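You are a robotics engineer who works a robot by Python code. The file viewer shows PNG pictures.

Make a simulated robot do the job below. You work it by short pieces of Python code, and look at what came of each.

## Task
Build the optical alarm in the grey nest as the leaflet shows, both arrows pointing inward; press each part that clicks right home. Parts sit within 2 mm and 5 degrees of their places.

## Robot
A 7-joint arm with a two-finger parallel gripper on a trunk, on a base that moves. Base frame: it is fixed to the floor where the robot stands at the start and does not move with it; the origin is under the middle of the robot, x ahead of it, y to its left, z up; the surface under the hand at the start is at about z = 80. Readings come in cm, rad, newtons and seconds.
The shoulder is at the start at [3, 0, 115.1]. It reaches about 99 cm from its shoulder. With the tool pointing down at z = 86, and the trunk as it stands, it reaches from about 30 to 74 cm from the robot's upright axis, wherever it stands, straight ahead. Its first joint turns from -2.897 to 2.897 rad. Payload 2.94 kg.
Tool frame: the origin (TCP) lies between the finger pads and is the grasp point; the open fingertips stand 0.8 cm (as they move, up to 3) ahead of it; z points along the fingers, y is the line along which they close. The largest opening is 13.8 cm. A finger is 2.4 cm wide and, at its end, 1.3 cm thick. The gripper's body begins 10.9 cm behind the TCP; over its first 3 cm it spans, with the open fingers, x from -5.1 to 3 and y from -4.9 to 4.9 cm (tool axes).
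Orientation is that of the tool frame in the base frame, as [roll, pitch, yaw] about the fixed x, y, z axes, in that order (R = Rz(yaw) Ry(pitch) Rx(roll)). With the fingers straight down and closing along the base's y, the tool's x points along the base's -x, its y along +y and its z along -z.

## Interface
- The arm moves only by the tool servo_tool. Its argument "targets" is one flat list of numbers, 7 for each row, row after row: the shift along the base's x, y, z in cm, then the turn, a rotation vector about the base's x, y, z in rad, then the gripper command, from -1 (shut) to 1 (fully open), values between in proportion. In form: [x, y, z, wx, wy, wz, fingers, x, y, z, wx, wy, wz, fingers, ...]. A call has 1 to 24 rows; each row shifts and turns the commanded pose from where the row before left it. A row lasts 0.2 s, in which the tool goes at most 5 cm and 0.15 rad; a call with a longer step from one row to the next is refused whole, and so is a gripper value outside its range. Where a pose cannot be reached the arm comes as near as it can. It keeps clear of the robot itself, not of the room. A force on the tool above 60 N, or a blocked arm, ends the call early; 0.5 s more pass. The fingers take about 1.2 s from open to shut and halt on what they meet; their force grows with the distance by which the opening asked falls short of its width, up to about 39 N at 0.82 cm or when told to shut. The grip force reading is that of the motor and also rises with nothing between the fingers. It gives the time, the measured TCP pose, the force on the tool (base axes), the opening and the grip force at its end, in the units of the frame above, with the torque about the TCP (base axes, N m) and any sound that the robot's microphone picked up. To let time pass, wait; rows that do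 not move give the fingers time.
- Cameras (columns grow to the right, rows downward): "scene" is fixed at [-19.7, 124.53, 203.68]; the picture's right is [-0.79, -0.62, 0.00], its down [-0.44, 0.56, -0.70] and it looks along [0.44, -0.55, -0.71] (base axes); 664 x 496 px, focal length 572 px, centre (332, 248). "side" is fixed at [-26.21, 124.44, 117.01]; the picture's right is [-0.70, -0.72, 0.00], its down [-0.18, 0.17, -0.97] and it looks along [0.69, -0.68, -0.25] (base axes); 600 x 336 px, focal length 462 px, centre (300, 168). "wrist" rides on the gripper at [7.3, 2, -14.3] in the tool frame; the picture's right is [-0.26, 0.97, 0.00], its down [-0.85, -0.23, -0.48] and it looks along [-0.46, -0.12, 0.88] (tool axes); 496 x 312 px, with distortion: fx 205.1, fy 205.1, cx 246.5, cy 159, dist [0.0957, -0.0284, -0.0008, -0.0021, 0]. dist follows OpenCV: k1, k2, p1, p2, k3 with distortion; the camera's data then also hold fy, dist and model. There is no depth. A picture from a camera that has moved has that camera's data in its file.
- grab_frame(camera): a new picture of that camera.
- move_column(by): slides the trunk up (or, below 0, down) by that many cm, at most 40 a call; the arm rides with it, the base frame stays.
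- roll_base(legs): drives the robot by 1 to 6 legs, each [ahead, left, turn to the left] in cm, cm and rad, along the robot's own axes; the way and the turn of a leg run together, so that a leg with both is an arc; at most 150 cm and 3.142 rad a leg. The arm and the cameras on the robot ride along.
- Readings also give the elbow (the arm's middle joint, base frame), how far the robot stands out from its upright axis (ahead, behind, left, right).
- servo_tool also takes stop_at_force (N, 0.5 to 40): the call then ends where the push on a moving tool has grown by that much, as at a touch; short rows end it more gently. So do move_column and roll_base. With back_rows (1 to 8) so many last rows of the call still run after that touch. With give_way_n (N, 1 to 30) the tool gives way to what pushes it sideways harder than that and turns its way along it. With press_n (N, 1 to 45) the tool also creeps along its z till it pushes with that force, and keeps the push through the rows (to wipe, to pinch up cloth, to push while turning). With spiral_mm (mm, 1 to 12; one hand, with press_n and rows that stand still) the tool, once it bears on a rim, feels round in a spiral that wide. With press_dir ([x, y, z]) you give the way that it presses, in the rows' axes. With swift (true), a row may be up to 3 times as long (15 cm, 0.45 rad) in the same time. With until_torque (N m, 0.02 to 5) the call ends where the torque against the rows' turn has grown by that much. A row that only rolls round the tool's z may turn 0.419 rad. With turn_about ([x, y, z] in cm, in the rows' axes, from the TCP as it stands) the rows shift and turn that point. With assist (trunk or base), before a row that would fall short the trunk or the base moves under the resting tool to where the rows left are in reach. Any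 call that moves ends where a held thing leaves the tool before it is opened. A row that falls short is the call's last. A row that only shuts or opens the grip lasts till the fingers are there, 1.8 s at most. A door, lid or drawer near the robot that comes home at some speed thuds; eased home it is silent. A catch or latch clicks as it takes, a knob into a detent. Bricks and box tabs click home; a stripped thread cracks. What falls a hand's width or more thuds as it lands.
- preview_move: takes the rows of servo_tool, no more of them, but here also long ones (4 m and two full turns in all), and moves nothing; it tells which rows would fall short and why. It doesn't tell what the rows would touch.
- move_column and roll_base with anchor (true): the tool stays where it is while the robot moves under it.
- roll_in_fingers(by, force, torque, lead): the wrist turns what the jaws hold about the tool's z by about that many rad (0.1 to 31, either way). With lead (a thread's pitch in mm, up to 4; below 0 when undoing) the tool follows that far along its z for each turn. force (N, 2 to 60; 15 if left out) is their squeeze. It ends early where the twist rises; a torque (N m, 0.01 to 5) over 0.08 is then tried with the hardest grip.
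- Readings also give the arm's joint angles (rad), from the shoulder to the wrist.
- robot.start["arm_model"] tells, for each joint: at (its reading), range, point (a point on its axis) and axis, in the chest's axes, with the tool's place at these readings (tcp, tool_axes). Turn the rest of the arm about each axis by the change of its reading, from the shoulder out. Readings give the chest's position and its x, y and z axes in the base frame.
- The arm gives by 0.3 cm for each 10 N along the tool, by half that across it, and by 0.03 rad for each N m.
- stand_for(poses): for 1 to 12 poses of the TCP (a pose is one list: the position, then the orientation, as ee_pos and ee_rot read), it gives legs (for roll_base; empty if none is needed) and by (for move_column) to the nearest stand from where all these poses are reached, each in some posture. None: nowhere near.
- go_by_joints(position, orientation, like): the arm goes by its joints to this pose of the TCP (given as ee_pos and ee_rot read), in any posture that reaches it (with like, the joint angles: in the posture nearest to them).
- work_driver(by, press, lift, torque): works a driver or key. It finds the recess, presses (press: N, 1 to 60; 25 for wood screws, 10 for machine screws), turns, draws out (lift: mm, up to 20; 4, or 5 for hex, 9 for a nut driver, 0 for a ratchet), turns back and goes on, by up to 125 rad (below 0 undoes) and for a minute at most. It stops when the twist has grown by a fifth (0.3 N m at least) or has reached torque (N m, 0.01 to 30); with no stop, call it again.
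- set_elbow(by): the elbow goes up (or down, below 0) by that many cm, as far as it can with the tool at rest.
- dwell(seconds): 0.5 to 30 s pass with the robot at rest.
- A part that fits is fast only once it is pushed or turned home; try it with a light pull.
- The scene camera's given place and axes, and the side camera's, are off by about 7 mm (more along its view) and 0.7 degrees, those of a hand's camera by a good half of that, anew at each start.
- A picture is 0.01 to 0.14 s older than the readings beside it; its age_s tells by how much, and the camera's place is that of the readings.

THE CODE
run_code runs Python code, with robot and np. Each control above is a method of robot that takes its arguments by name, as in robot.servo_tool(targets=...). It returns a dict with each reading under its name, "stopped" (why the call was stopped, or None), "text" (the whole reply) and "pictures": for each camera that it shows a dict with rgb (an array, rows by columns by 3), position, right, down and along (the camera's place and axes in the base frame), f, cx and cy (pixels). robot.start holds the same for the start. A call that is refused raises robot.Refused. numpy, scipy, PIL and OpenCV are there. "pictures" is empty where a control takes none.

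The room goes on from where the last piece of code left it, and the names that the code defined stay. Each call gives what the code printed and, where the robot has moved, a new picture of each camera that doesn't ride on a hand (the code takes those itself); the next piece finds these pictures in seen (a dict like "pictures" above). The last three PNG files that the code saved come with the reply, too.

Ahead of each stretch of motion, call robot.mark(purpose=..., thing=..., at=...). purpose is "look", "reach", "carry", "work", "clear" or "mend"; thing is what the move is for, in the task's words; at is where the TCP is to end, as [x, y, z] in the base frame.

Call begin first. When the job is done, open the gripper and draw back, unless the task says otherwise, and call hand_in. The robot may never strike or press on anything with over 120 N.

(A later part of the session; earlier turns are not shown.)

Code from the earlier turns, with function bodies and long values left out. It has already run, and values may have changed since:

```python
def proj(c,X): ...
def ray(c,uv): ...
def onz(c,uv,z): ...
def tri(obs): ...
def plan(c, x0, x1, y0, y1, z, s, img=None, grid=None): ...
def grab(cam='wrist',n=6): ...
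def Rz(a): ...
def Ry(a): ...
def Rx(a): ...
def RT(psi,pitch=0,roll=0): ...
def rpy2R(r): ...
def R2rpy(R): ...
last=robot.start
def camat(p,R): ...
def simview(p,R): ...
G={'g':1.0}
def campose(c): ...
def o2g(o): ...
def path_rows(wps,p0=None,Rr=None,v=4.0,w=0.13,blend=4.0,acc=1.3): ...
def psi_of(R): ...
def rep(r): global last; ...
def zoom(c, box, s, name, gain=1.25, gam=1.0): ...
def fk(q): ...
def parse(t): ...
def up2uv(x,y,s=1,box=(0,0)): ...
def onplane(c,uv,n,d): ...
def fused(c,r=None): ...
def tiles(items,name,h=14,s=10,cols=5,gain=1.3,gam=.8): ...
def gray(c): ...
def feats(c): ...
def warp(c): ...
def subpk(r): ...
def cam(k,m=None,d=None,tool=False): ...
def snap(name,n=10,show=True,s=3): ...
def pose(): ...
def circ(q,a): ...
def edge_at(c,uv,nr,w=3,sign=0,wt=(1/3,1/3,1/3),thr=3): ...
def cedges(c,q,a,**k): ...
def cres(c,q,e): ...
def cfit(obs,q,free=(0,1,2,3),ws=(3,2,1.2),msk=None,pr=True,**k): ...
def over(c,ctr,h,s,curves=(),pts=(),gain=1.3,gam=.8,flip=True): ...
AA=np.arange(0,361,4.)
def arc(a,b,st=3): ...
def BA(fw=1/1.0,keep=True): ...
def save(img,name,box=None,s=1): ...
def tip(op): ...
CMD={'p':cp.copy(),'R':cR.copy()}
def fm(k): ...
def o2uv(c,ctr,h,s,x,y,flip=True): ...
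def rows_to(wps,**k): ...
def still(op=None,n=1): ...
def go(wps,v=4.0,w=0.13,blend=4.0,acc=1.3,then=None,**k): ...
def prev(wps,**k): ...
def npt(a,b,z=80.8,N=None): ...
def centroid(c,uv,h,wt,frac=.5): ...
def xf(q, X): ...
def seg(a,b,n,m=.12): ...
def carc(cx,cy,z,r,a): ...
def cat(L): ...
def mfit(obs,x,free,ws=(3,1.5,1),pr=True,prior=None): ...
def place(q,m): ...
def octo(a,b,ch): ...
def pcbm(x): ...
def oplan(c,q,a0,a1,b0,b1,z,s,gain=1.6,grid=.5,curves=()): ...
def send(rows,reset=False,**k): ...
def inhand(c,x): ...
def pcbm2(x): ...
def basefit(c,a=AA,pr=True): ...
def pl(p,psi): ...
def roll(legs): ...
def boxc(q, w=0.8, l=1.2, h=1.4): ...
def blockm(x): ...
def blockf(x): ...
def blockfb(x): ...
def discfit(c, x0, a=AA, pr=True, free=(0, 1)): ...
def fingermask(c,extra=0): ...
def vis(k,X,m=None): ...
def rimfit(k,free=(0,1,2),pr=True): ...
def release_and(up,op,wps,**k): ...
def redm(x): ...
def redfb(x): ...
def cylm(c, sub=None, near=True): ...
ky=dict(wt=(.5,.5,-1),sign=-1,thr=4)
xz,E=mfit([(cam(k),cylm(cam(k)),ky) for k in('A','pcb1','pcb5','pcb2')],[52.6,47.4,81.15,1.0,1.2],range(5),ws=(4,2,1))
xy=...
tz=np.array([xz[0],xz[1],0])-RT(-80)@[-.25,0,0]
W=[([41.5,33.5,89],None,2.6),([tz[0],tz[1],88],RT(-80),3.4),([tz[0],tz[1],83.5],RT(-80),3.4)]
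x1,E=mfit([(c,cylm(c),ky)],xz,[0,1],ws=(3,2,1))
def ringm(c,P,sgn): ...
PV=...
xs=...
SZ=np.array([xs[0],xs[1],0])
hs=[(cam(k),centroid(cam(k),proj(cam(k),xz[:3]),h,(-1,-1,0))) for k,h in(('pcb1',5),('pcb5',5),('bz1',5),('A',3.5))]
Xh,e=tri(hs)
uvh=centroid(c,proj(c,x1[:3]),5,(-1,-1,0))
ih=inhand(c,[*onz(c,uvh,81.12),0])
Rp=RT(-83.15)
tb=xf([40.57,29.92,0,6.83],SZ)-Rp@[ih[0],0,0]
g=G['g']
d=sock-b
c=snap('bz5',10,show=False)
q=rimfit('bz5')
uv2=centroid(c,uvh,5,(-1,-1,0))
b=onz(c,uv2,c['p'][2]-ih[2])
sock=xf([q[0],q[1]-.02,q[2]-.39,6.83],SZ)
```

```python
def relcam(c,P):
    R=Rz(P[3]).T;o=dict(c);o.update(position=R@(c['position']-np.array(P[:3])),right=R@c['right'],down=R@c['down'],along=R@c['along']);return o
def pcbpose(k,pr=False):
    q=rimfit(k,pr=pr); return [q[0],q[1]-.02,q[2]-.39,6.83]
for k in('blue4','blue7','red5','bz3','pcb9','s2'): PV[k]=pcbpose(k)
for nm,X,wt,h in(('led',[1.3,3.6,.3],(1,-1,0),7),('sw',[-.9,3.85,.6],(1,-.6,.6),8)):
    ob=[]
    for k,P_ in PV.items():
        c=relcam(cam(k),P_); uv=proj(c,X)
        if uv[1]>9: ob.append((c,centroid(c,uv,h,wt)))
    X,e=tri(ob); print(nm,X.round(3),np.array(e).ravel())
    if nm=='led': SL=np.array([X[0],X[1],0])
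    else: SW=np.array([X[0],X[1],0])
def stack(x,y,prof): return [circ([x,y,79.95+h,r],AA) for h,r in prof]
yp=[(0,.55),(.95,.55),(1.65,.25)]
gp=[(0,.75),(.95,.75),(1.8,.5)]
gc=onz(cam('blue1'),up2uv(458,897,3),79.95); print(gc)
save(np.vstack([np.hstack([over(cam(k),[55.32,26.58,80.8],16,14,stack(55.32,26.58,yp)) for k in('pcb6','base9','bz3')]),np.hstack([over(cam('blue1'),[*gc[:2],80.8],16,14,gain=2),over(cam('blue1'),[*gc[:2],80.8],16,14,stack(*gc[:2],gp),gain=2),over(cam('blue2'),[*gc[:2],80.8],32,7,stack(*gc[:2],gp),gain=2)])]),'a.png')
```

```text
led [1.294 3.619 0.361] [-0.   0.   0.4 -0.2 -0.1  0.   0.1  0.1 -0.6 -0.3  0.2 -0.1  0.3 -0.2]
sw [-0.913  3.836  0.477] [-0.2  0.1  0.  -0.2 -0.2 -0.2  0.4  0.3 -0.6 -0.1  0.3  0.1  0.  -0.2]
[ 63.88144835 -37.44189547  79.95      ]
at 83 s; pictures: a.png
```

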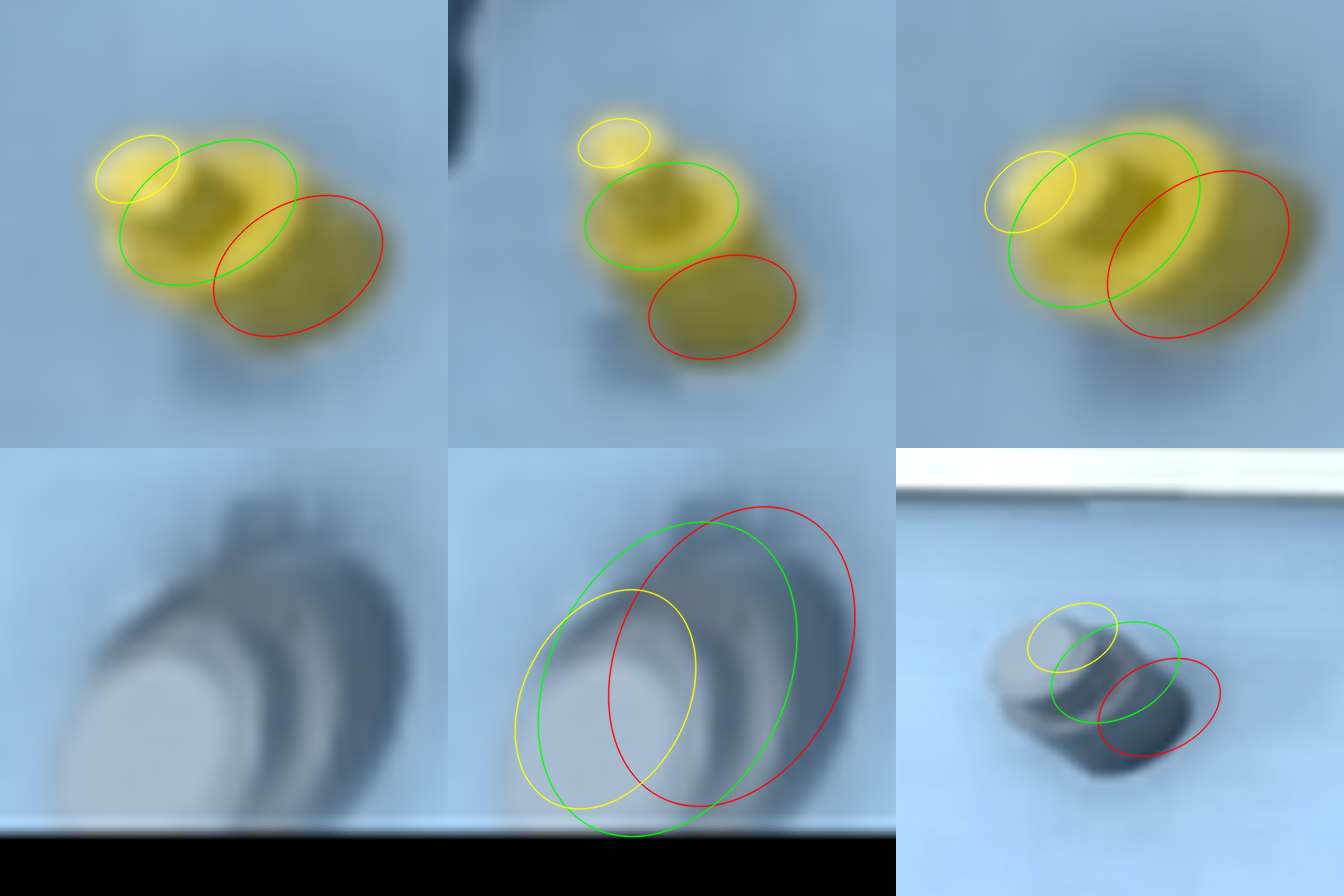

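```python
robot.mark(purpose='clear',thing='brass sounder',at=[41.2,26.4,88])
release_and(0,2.9,[(CMD['p']+[0,0,2.4],None)],v=2,acc=1.5)
c=snap('bz6',show=False); save(over(c,[40.5,29,82],60,8,gain=1.5),'b.png')
Rp=RT(6.85); ty=np.array([55.32,26.58,0])-Rp@[.4,0,0]
robot.mark(purpose='reach',thing='yellow light guide',at=[float(ty[0]),float(ty[1]),83.3])
W=[([45,26.5,88.6],RT(-58),2.7),([ty[0],ty[1],87.3],RT(0),2.4),([ty[0],ty[1],83.36],Rp,2.4)]
go(W,blend=1.6,w=.145)
c=snap('y1',14,show=False)
def ym(c,sub=None):
    def fn(x):
        az=np.degrees(np.arctan2(*(c['position'][:2]-np.array(x[:2]))[::-1]))
        return cat([carc(x[0],x[1],x[2],x[3],az+(np.r_[arc(95,140,9),arc(220,265,9)] if sub is None else 180+np.array(sub))),carc(x[0],x[1],x[2]-x[4],x[3],az+(arc(-80,80,14) if sub is None else np.array(sub)))])
    return fn
x1,E=mfit([(c,ym(c),ky)],[55.32,26.58,80.92,.6,.95],[0,1,3],ws=(3,2,1)); print(inhand(c,x1))
yp=[(0.02,.6),(.97,.6),(1.6,.22)]
save(np.hstack([over(c,x1[:3],22,15,gain=1.8),over(c,x1[:3],22,15,stack(*x1[:2],yp),E,gain=1.8)]),'a.png')
```

```text
t 84.4 stop None | p [41.19 26.49 87.5 ] read [41.23, 26.48, 87.49] psi -83.23 z [ 0.0008 -0.0034 -1.    ] F [-0.2, -0.3, 0.4] T [-0.01, 0.03, 0.02] op 2.89 gf 0.1 
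  q [-1.098, 0.627, -0.29, 1.981, 0.307, 0.578, 2.049]
  > joints allow a turn about the tool's z of: [1.571, -6.283]
  meas-cmd [ 0.07  0.   -0.16] [-0.0034 -0.0008 -0.0015]
t 87.7 stop None | p [55.72 26.35 83.41] read [55.76, 26.4, 83.47] psi 6.95 z [-0.0001 -0.0006 -1.    ] F [0.5, 0.8, 0.1] T [0.01, -0.03, -0.04] op 2.61 gf 0.2 
  q [-0.6, 0.89, 0.08, 1.55, -0.098, 0.703, 0.602]
  > joints allow a turn about the tool's z of: [3.142, -4.189]
  meas-cmd [-0.   -0.28  0.05] [-0.0006  0.0001  0.0017]
fit [55.134, 26.474, 80.92, 0.591, 0.95] n [21] med 0.12
[ 0.562  0.193  2.486 -6.36 ]
at 88 s; pictures: scene, side, b.png, a.png
```

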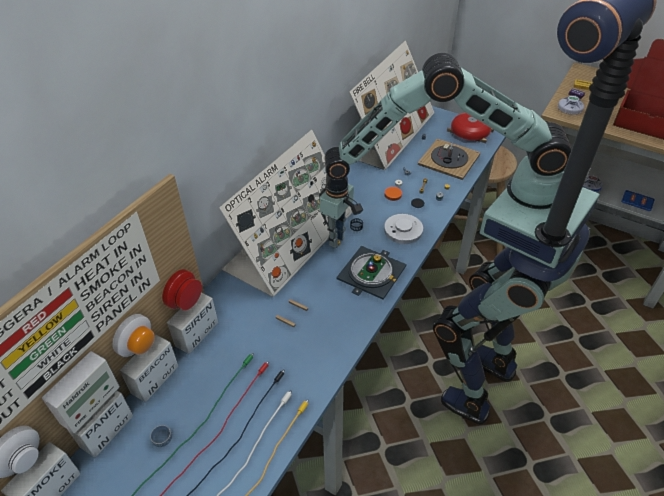

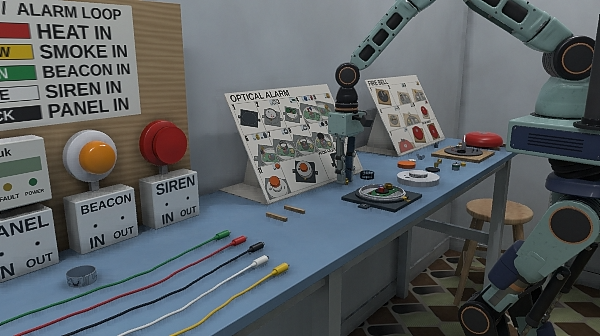

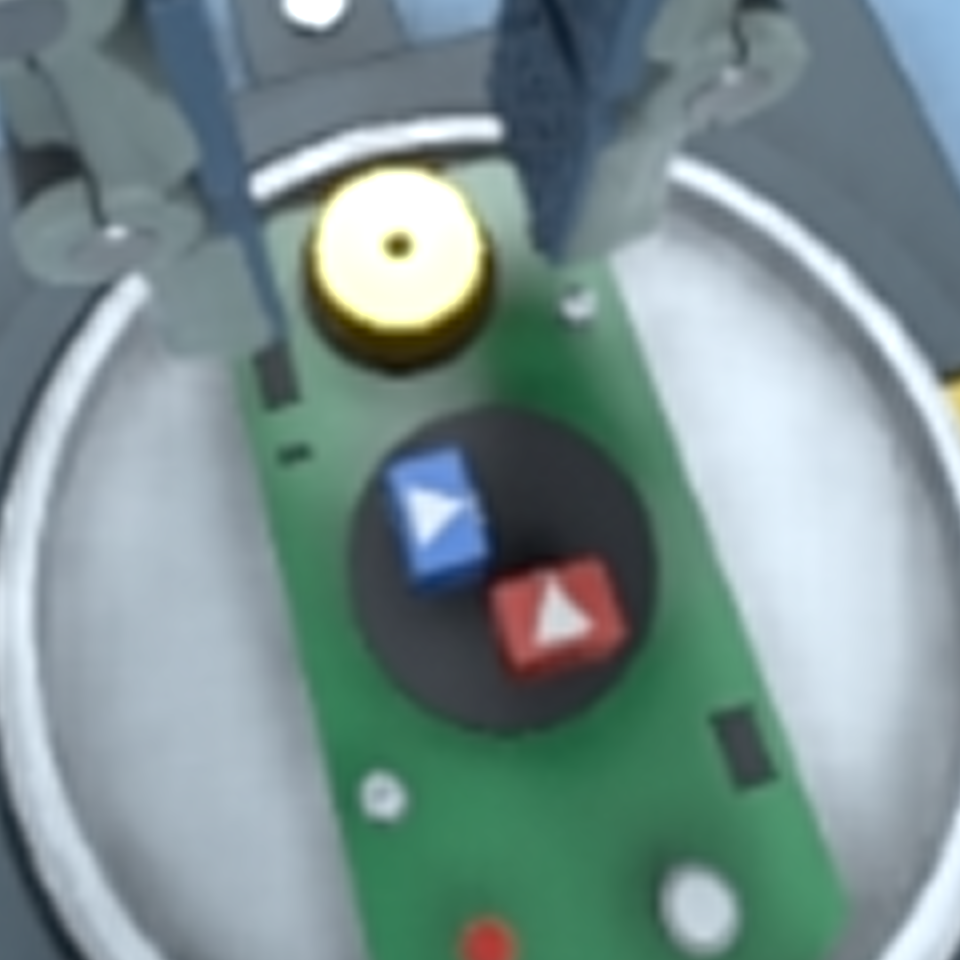

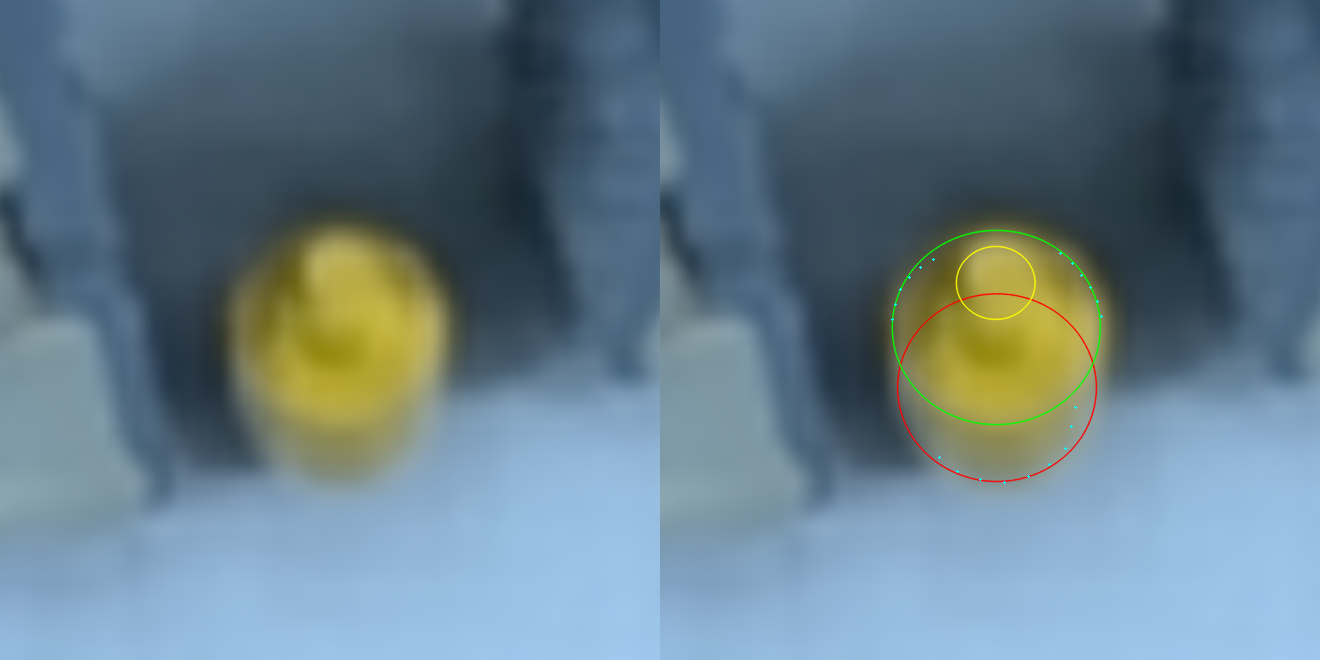

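```python
CMD['p']=CMD['p']+[.03,-.12,0]
g=G['g']
send(np.vstack([[[-.11,.15,-.08,0,0,0,g]],still(),still(0.86,2)]))
c=snap('y2',14,show=False); b=c['p']+c['R']@[.45,0,2.4]
sub=arc(-45,45,9)
x2,E=mfit([(c,ym(c),ky)],[b[0],b[1],80.92,.595,.95],[0,1],ws=(3,2,1)); ih=inhand(c,x2); print(ih)
im0=over(c,x2[:3],22,10,stack(*x2[:2],yp),E,gain=1.8)
assert 1.05<last['opening']<1.3
tb=xf([40.59,29.9,0,6.83],SL)-Rp@[ih[0],0,0]
robot.mark(purpose='carry',thing='yellow light guide onto the lamp',at=[float(tb[0]),float(tb[1]),85.1])
go([([55.3,26.7,87.8],None),([tb[0]+.3,tb[1],87.8],Rp),([tb[0],tb[1],86.05],Rp)],blend=1.5,v=3.5,acc=1)
c=snap('y3',14,show=False); P_=pcbpose('y3',True); b=c['p']+c['R']@[ih[0],0,ih[2]]
x3,E=mfit([(c,ym(c),dict(wt=(1,0,-1),sign=-1,thr=4))],[*b,.595,.95],[0,1],ws=(2,1)); print(inhand(c,x3))
sock=xf(P_,SL); print('lamp',sock.round(3),'part',b.round(3),x3[:3].round(3))
save(np.hstack([im0,over(c,b,22,10,gain=1.8),over(c,b,22,10,[circ([*b,.6],AA),circ([b[0],b[1],b[2]-.95,.6],AA),circ([*sock,.27],AA)],E,gain=1.8)]),'a.png')
save(over(c,b,70,7,gain=1.5),'b.png')
```

```text
t 89.0 stop None | p [55.6  26.64 83.34] read [55.58, 26.63, 83.29] psi 6.91 z [ 0.0014  0.0003 -1.    ] F [-0.4, 0.5, -0.4] T [0.0, -0.01, -0.01] op 1.21 gf 12.7 
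  q [-0.607, 0.894, 0.079, 1.552, -0.096, 0.698, 0.609]
  > mean force: [0.01, 0.19, -0.1]
  > joints allow a turn about the tool's z of: [3.142, -4.189]
  meas-cmd [-0.03 -0.01  0.06] [ 0.0003 -0.0014  0.001 ]
fit [55.186, 26.657, 80.92, 0.595, 0.95] n [11] med 0.18
[ 0.416  0.064  2.415 -6.31 ]
t 91.3 stop None | p [41.94 33.79 85.99] read [41.89, 33.78, 85.97] psi 6.87 z [-0.0025 -0.0038 -1.    ] F [-0.5, 0.1, -0.8] T [-0.02, 0.0, -0.01] op 1.21 gf 12.1 
  q [-0.885, 0.752, 0.075, 1.742, -0.086, 0.653, 0.885]
  > joints allow a turn about the tool's z of: [2.967, -4.712]
  meas-cmd [ 0.09  0.09 -0.06] [-0.0038  0.0025  0.0003]
circle [40.501 29.903 82.143  5.338] n [79] med 0.10
fit [41.461, 33.742, 83.574, 0.595, 0.95] n [17] med 0.19
[ 0.477  0.019  2.415 -6.27 ]
lamp [41.355 33.631 81.753] part [41.524 33.731 83.574] [41.461 33.742 83.574]
at 91 s; pictures: scene, side, a.png, b.png
```

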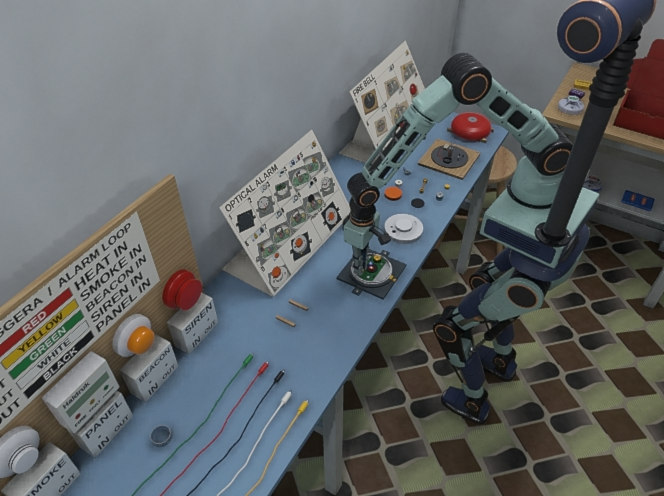

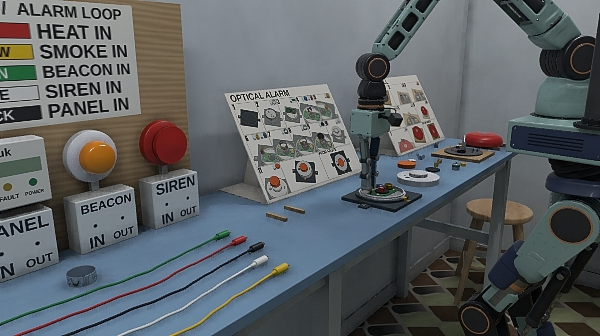

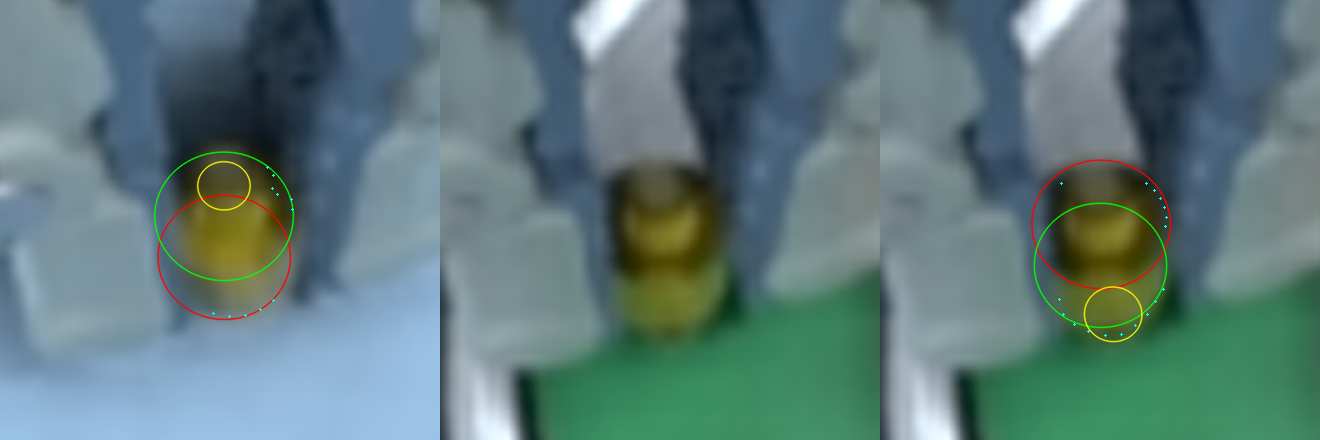

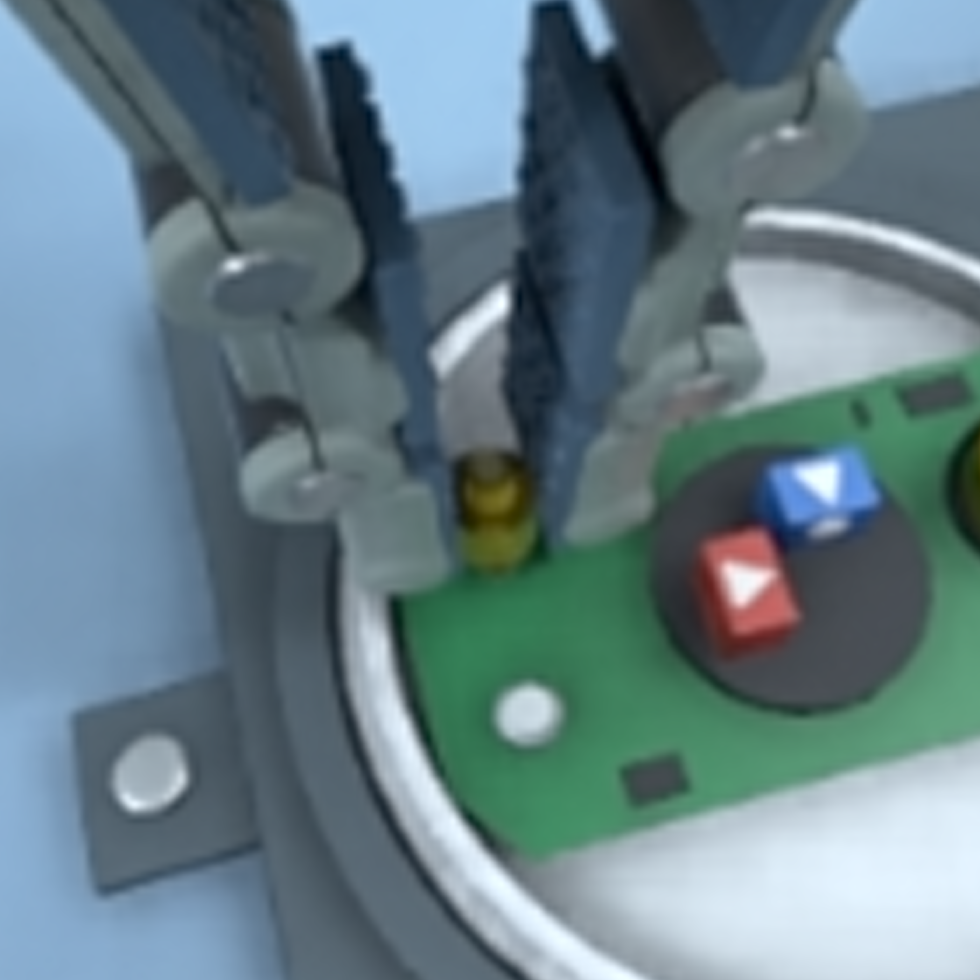

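```python
def swcheck(c,P_):
    X=xf(P_,SW+[0,0,.477]); return (onz(c,centroid(c,proj(c,X),8,(1,-.6,.6)),X[2])-X).round(3)
print(swcheck(c,P_))
g=G['g']; ihx=.43
send([[-.13,-.09,-.15,0,0,0,g]])
c=snap('y4',10,show=False); P_=pcbpose('y4',True); b=c['p']+c['R']@[ihx,0,ih[2]+.95]; e=swcheck(c,P_); d=xf(P_,SL)+e/2-b; print(e,d)
assert np.hypot(*d[:2])<.12
robot.mark(purpose='work',thing='seat the yellow light guide on the lamp',at=[41.8,33.7,85.1])
send([[d[0]*.8,d[1]*.8,-.05,0,0,0,g]]+[[0,0,-.12,0,0,0,g]]*11,stop_at_force=5)
c=snap('y5',10,show=False); P_=pcbpose('y5',True); b=c['p']+c['R']@[ihx,0,ih[2]+.95]; print(xf(P_,SL)-b)
save(np.hstack([over(cam(k,tool=True),[.4,0,2.8],30,7.5,gain=1.8) for k in('y3','y4','y5')]),'a.png')
```

```text
[-0.032  0.052  0.   ]
t 91.8 stop None | p [41.72 33.74 85.9 ] read [41.7, 33.74, 85.95] psi 6.83 z [-0.0023 -0.0028 -1.    ] F [0.2, 0.0, -0.3] T [-0.03, 0.02, 0.01] op 1.21 gf 12.5 
  q [-0.885, 0.75, 0.075, 1.751, -0.084, 0.646, 0.885]
  > joints allow a turn about the tool's z of: [2.967, -4.712]
  meas-cmd [-0.01  0.13 -0.  ] [-0.0028  0.0023 -0.0003]
circle [40.432 29.991 82.111  5.338] n [78] med 0.10
[-0.038  0.036  0.   ] [-0.01592922  0.0615008  -0.81104769]
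t 94.4 stop stopped in row 11: the force on the tool changed by as much as was asked; the commanded pose now lies on the row's line, as far along as the tool got | p [41.81 33.8  85.1 ] read [41.75, 33.75, 85.08] psi 6.92 z [-0.0009 -0.0012 -1.    ] F [0.3, 0.2, 1.5] T [0.02, -0.02, 0.02] op 1.21 gf 12.7 
  q [-0.888, 0.768, 0.073, 1.747, -0.086, 0.632, 0.887]
  > joints allow a turn about the tool's z of: [2.967, -4.712]
  > stopped in row 11: the force on the tool changed by as much as was asked; the commanded pose now lies on the row's line, as far along as the tool got
  meas-cmd [0.1  0.14 0.45] [-0.0012  0.0009  0.0012]
circle [40.577 29.964 82.135  5.338] n [78] med 0.05
[ 0.04994613 -0.05129626  0.01088739]
at 94 s; pictures: scene, side, a.png
```

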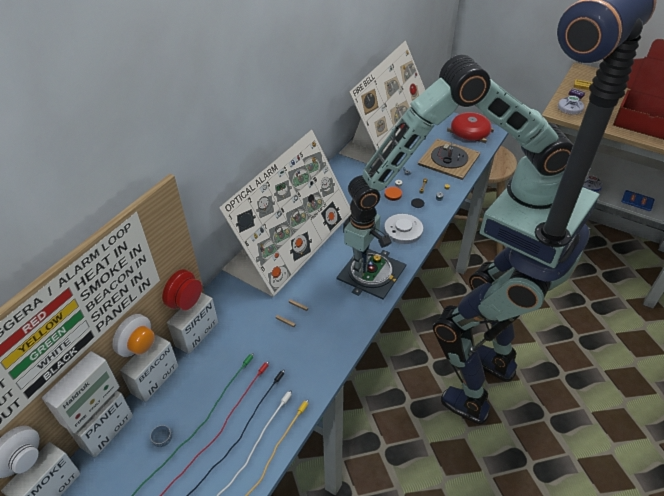

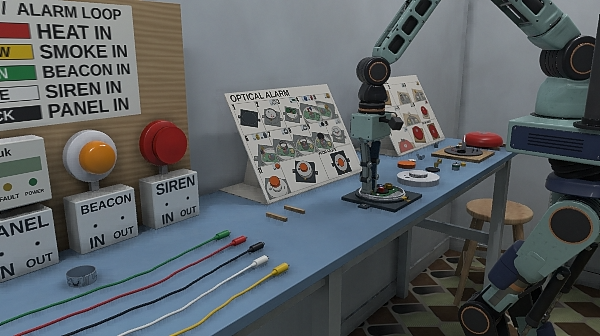

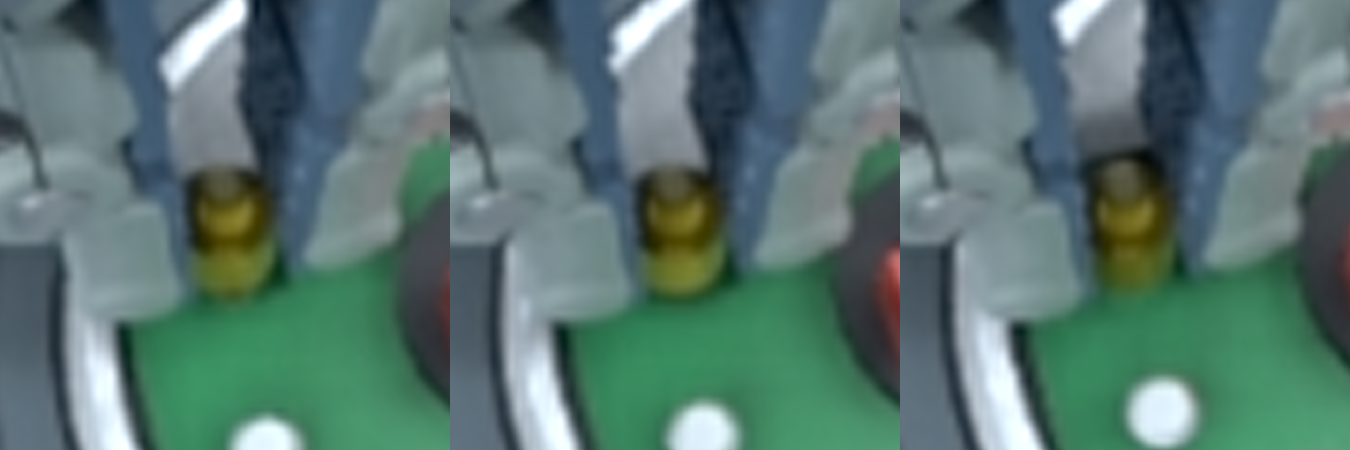

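```python
robot.mark(purpose='clear',thing='yellow light guide',at=[41.8,33.7,88])
release_and(0,1.9,[(CMD['p']+[0,0,2.6],None)],v=2,acc=1.5)
c=snap('y6',show=False); save(over(c,[40.5,31,82],60,8,gain=1.5),'b.png')
Rg=RT(-25); tg_=np.array([63.55,-37.15,0])-Rg@[-.15,0,0]
robot.mark(purpose='reach',thing='grey test button',at=[float(tg_[0]),float(tg_[1]),83.35])
W=[([43,30,91],RT(5),2.7),([53,-10,93],RT(-12),2.7),([tg_[0],tg_[1],91.5],Rg,2.7),([tg_[0],tg_[1],83.42],Rg,2.7)]
prev(W,v=4.9,acc=1.6); go(W,v=4.9,acc=1.6)
c=snap('g1',14,show=False)
gp=[(0,.75),(.95,.75),(1.65,.6),(1.8,.45)]
save(np.vstack([np.hstack([over(c,[63.55,-37.15,80.8],22,10,gain=2),over(c,[63.55,-37.15,80.8],22,10,stack(63.55,-37.15,gp),gain=2)]),np.hstack([over(cam(k),[63.55,-37.15,80.8],22,10,stack(63.55,-37.15,gp),gain=2) for k in('blue1','blue2')])]),'a.png',None,1.4)
```

```text
t 95.9 stop None | p [41.88 33.6  87.68] read [41.84, 33.57, 87.69] psi 6.88 z [-0.0011 -0.001  -1.    ] F [0.7, 0.6, 0.0] T [0.01, 0.02, 0.0] op 1.93 gf 0.0 
  q [-0.881, 0.716, 0.079, 1.751, -0.08, 0.681, 0.881]
  > joints allow a turn about the tool's z of: [2.967, -4.538]
  meas-cmd [ 0.17 -0.05 -0.02] [-0.001   0.0011  0.0006]
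21 rows every row is in reach
t 100.5 stop None | p [ 63.31 -37.05  83.39] read [63.28, -37.05, 83.42] psi -24.88 z [-0.0033 -0.002  -1.    ] F [-0.2, -0.5, -0.1] T [0.0, 0.01, -0.01] op 2.73 gf 0.0 
  q [0.452, 0.984, -0.115, 1.353, 0.127, 0.813, -0.171]
  > joints allow a turn about the tool's z of: [3.665, -3.491]
  meas-cmd [-0.1   0.04 -0.03] [-0.002   0.0034  0.0021]
at 100 s; pictures: scene, side, b.png, a.png
```

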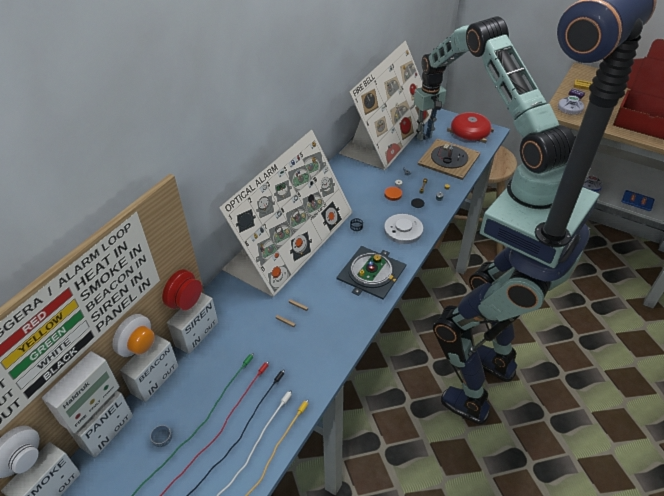

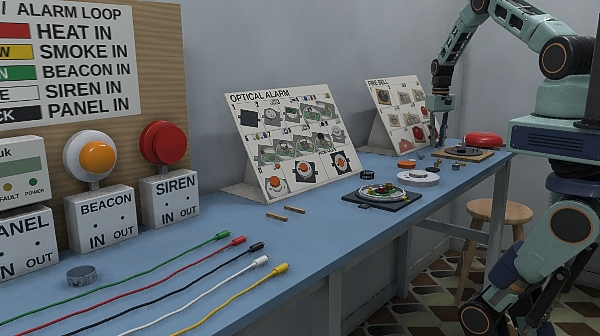

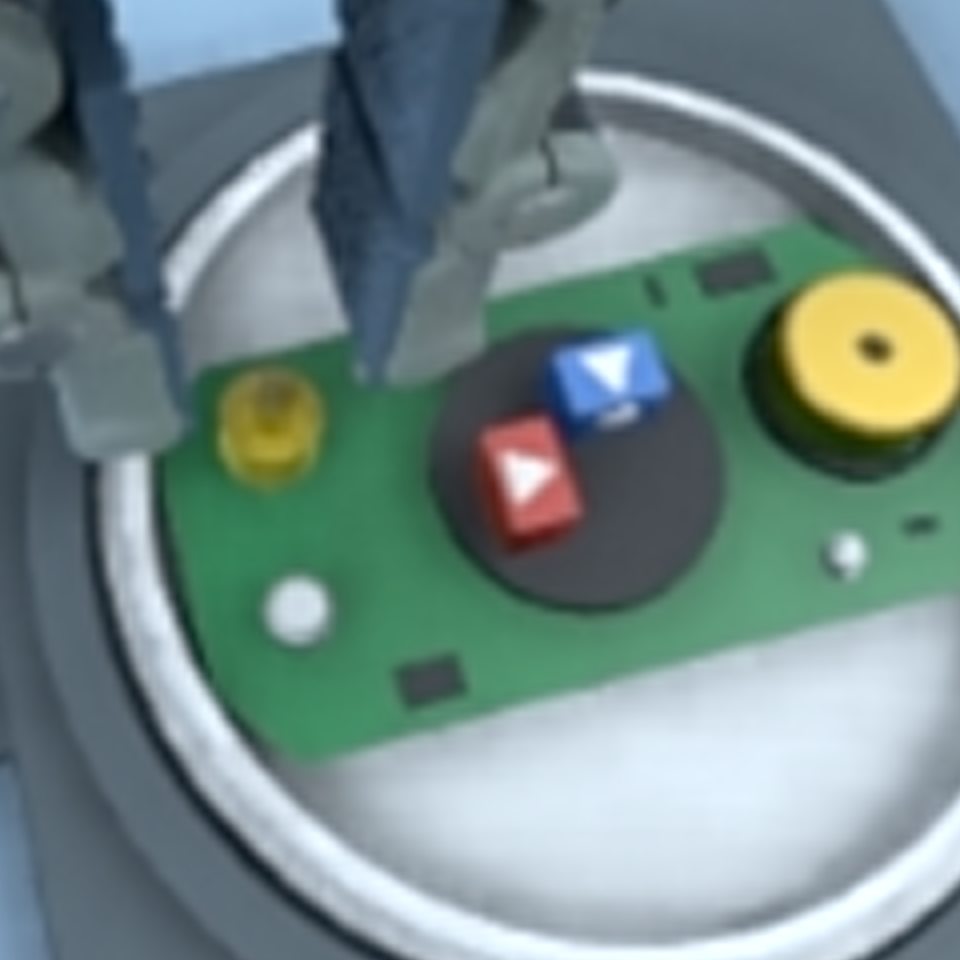

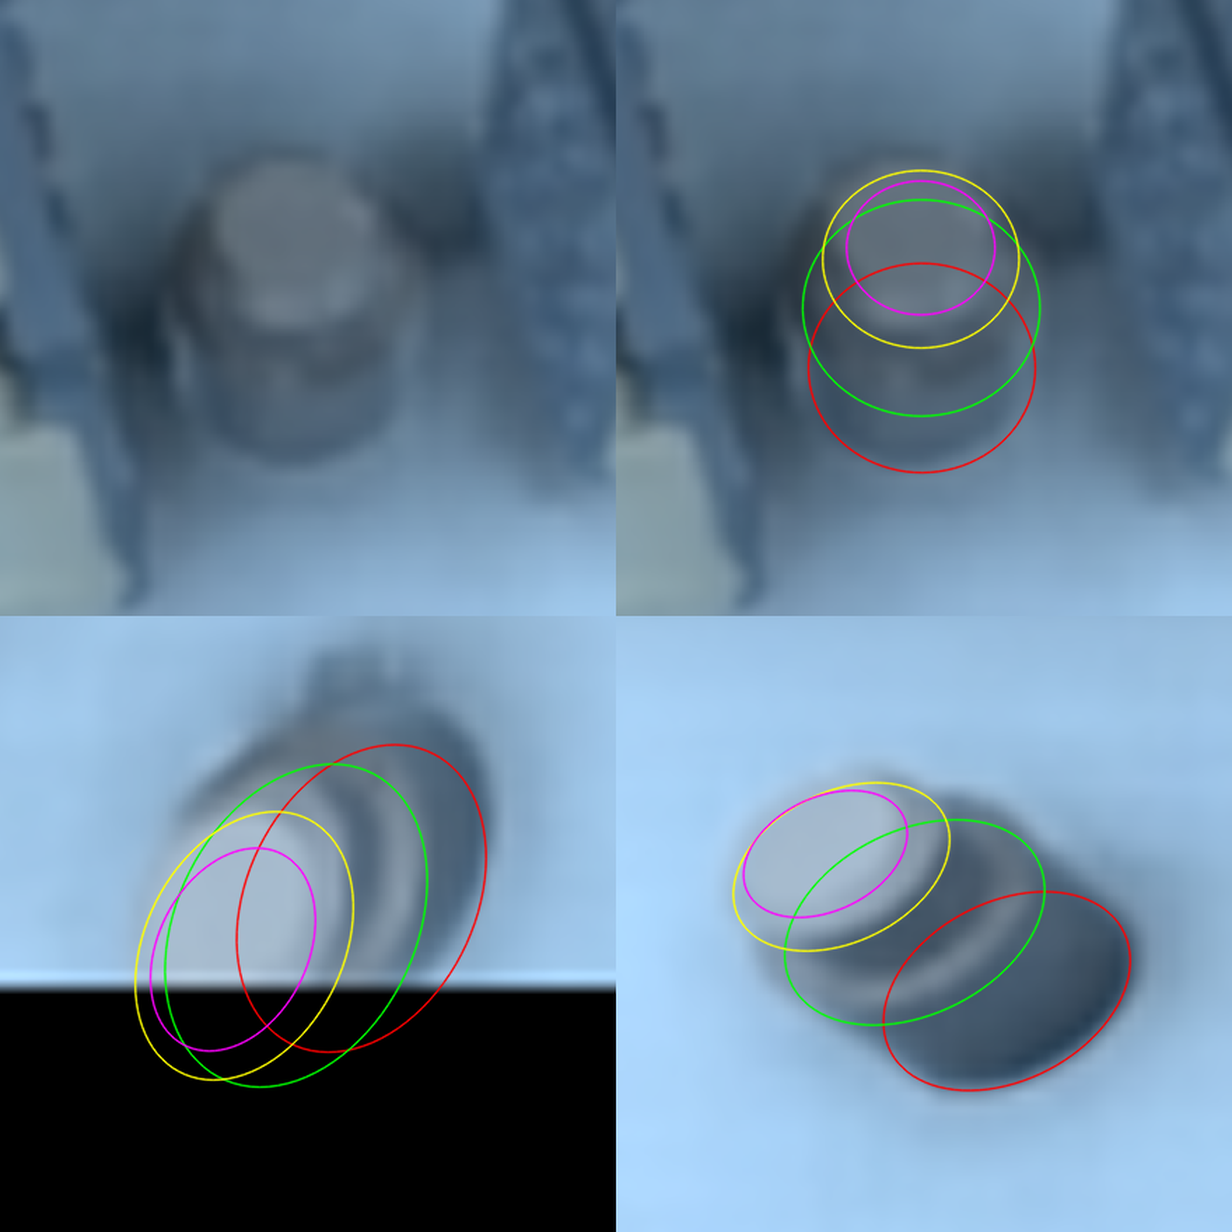

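```python
g=G['g']
send(np.vstack([[[.1,.03,-.02,0,0,0,g]],still(),still(1.22,2)]))
c=snap('g2',14,show=False)
assert 1.4<last['opening']<1.7
zb=c['p'][2]-79.95
tb=xf([40.56,29.92,0,6.83],SW)-Rp@[-.25,0,0]
robot.mark(purpose='carry',thing='grey test button onto the switch',at=[float(tb[0]),float(tb[1]),85.15])
W=[([63.2,-36.6,92],None),([52,-8,93],RT(-8)),([tb[0],tb[1]-1,90],Rp),([tb[0],tb[1],86.05],Rp)]
go(W,v=4.9,acc=1.5)
c=snap('g3',14,show=False); P_=pcbpose('g3',True); print(xf(P_,SW))
def tst(x,y,prof,zb): return [circ([x,y,zb-h,r],AA) for h,r in prof]
gp=[(0,.78),(1.05,.78),(1.83,.47)]
save(np.vstack([np.hstack([over(cam(k,tool=True),[-.25,0,2.6],22,10,cv,gain=2.6) for k in('g1','g2','g3')]) for cv in((),tst(-.25,0,gp,zb))]),'a.png')
save(over(c,xf(P_,SW),70,7,gain=1.5),'b.png')
```

```text
t 101.9 stop None | p [ 63.46 -36.92  83.43] read [63.48, -36.95, 83.4] psi -24.92 z [-0.0042 -0.0026 -1.    ] F [-0.1, 0.4, -1.1] T [0.02, 0.03, -0.03] op 1.6 gf 14.7 
  q [0.449, 0.984, -0.115, 1.349, 0.127, 0.815, -0.168]
  > mean force: [-0.06, -0.07, -0.19]
  > joints allow a turn about the tool's z of: [3.665, -3.491]
  meas-cmd [-0.05  0.13  0.03] [-0.0026  0.0042  0.0013]
t 106.6 stop None | p [39.04 33.43 85.92] read [39.07, 33.39, 85.9] psi 6.75 z [ 0.0013  0.0008 -1.    ] F [-0.8, -0.5, 0.4] T [0.04, 0.0, -0.02] op 1.6 gf 15.0 
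  q [-0.927, 0.716, 0.075, 1.822, -0.087, 0.606, 0.935]
  > joints allow a turn about the tool's z of: [2.967, -4.712]
  meas-cmd [ 0.09 -0.16 -0.13] [ 0.0008 -0.0013 -0.0017]
circle [40.541 29.791 82.046  5.338] n [63] med 0.00
[39.17900448 33.47135352 81.65608252]
at 107 s; pictures: scene, side, a.png, b.png
```

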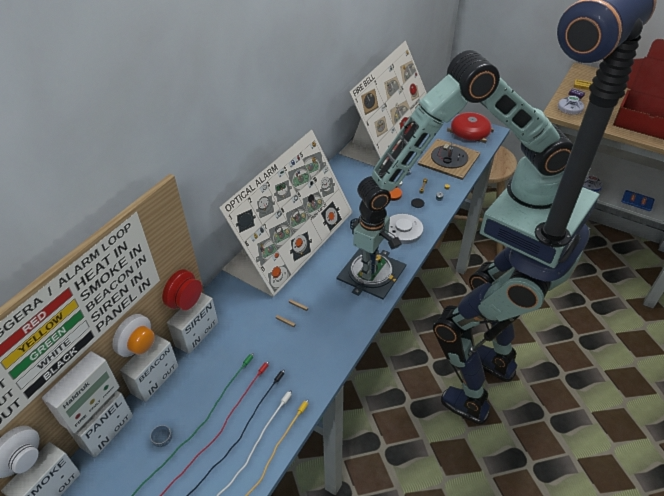

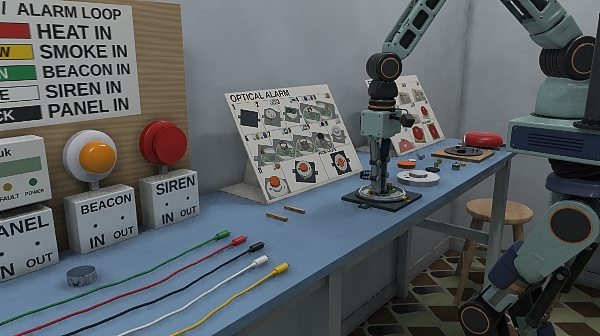

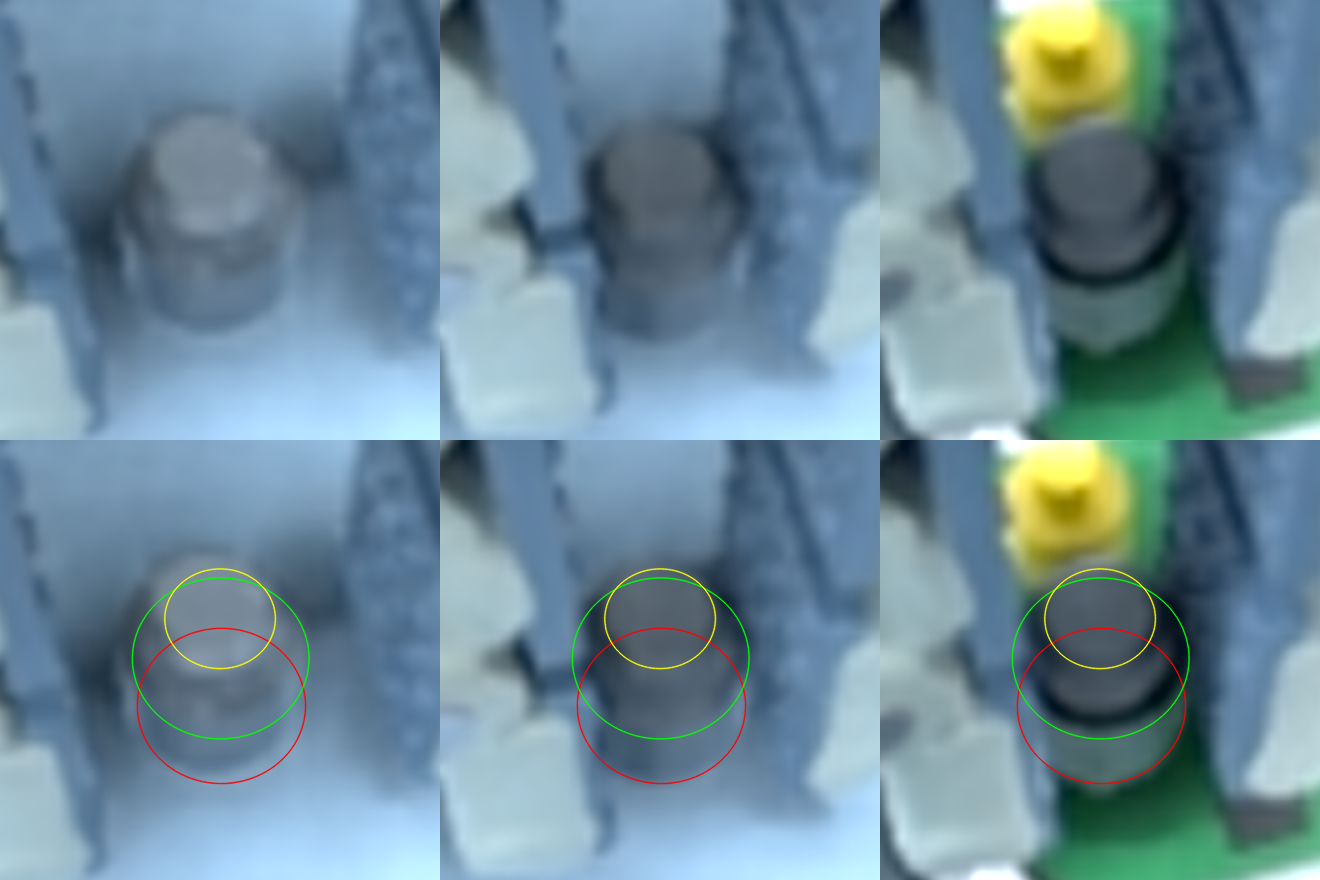

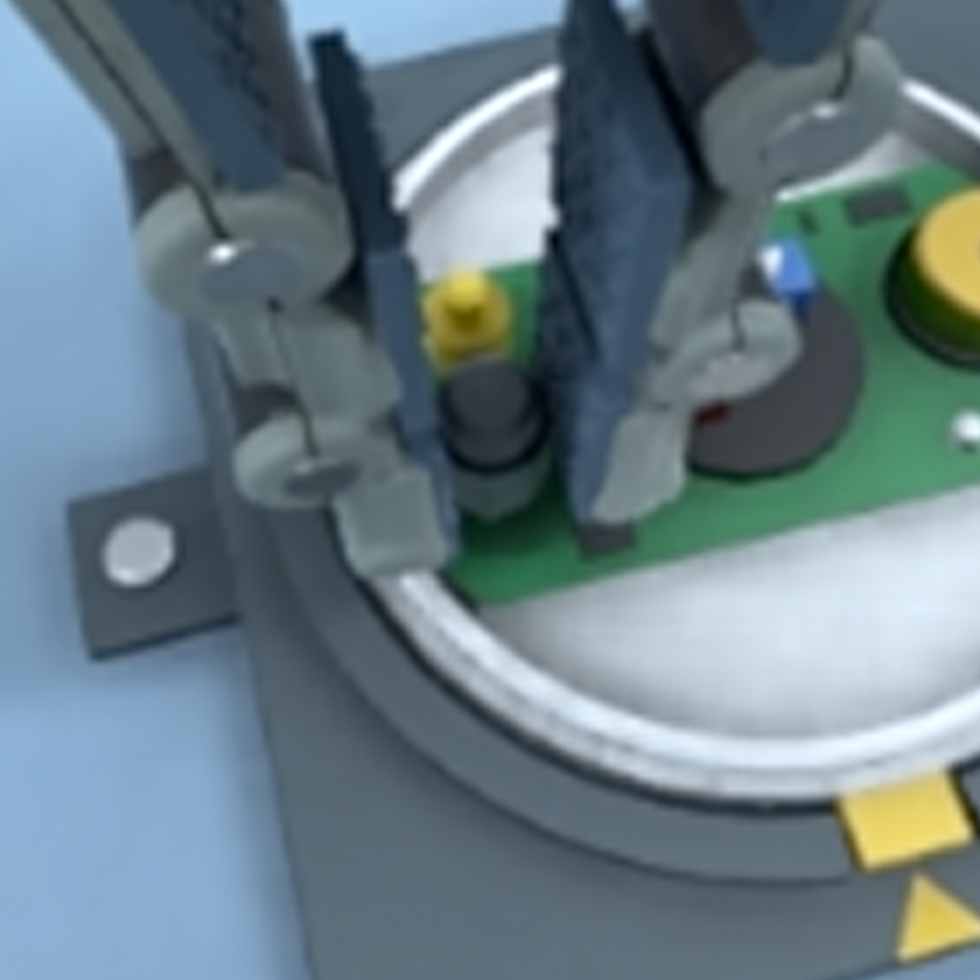

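```python
g=G['g']; ihx=-.28
send([[-.13,.02,-.06,0,0,0,g]])
c=snap('g4',10,show=False); P_=pcbpose('g4',True); b=c['p']+c['R']@[ihx,0,zb]; d=xf(P_,SW)+[-.015,.015,0]-b; print(d)
assert np.hypot(*d[:2])<.12
robot.mark(purpose='work',thing='seat the grey test button on the switch',at=[38.9,33.5,85.2])
send([[d[0]*.8,d[1]*.8,-.05,0,0,0,g]]+[[0,0,-.12,0,0,0,g]]*11,stop_at_force=5)
c=snap('g5',10,show=False); P_=pcbpose('g5',True); b=c['p']+c['R']@[ihx,0,zb]; print(xf(P_,SW)-b)
save(np.hstack([over(cam(k,tool=True),[-.2,0,2.8],30,7.5,gain=2.2) for k in('g3','g4','g5')]),'a.png')
```

```text
t 107.2 stop None | p [38.77 33.52 86.09] read [38.76, 33.45, 86.03] psi 6.71 z [ 0.0012  0.0007 -1.    ] F [0.1, -0.5, -0.9] T [-0.03, -0.02, 0.02] op 1.6 gf 15.5 
  q [-0.93, 0.714, 0.075, 1.824, -0.087, 0.604, 0.941]
  > joints allow a turn about the tool's z of: [2.967, -4.712]
  meas-cmd [-0.05 -0.09  0.1 ] [ 0.0007 -0.0012 -0.0024]
circle [40.446 29.811 82.215  5.338] n [62] med 0.09
[ 0.01782052 -0.04481197 -0.78228336]
t 109.8 stop stopped in row 11: the force on the tool changed by as much as was asked; the commanded pose now lies on the row's line, as far along as the tool got | p [38.89 33.7  85.16] read [38.84, 33.67, 85.23] psi 6.73 z [ 0.0005  0.0003 -1.    ] F [0.9, -0.4, 0.1] T [0.01, 0.01, 0.03] op 1.6 gf 15.4 
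  q [-0.93, 0.733, 0.073, 1.819, -0.087, 0.592, 0.939]
  > joints allow a turn about the tool's z of: [2.967, -4.712]
  > stopped in row 11: the force on the tool changed by as much as was asked; the commanded pose now lies on the row's line, as far along as the tool got
  meas-cmd [0.06 0.12 0.42] [ 0.0003 -0.0005 -0.0021]
circle [40.48  29.972 82.077  5.338] n [63] med 0.07
[-0.05108436 -0.07914218  0.00978867]
at 110 s; pictures: scene, side, a.png
```

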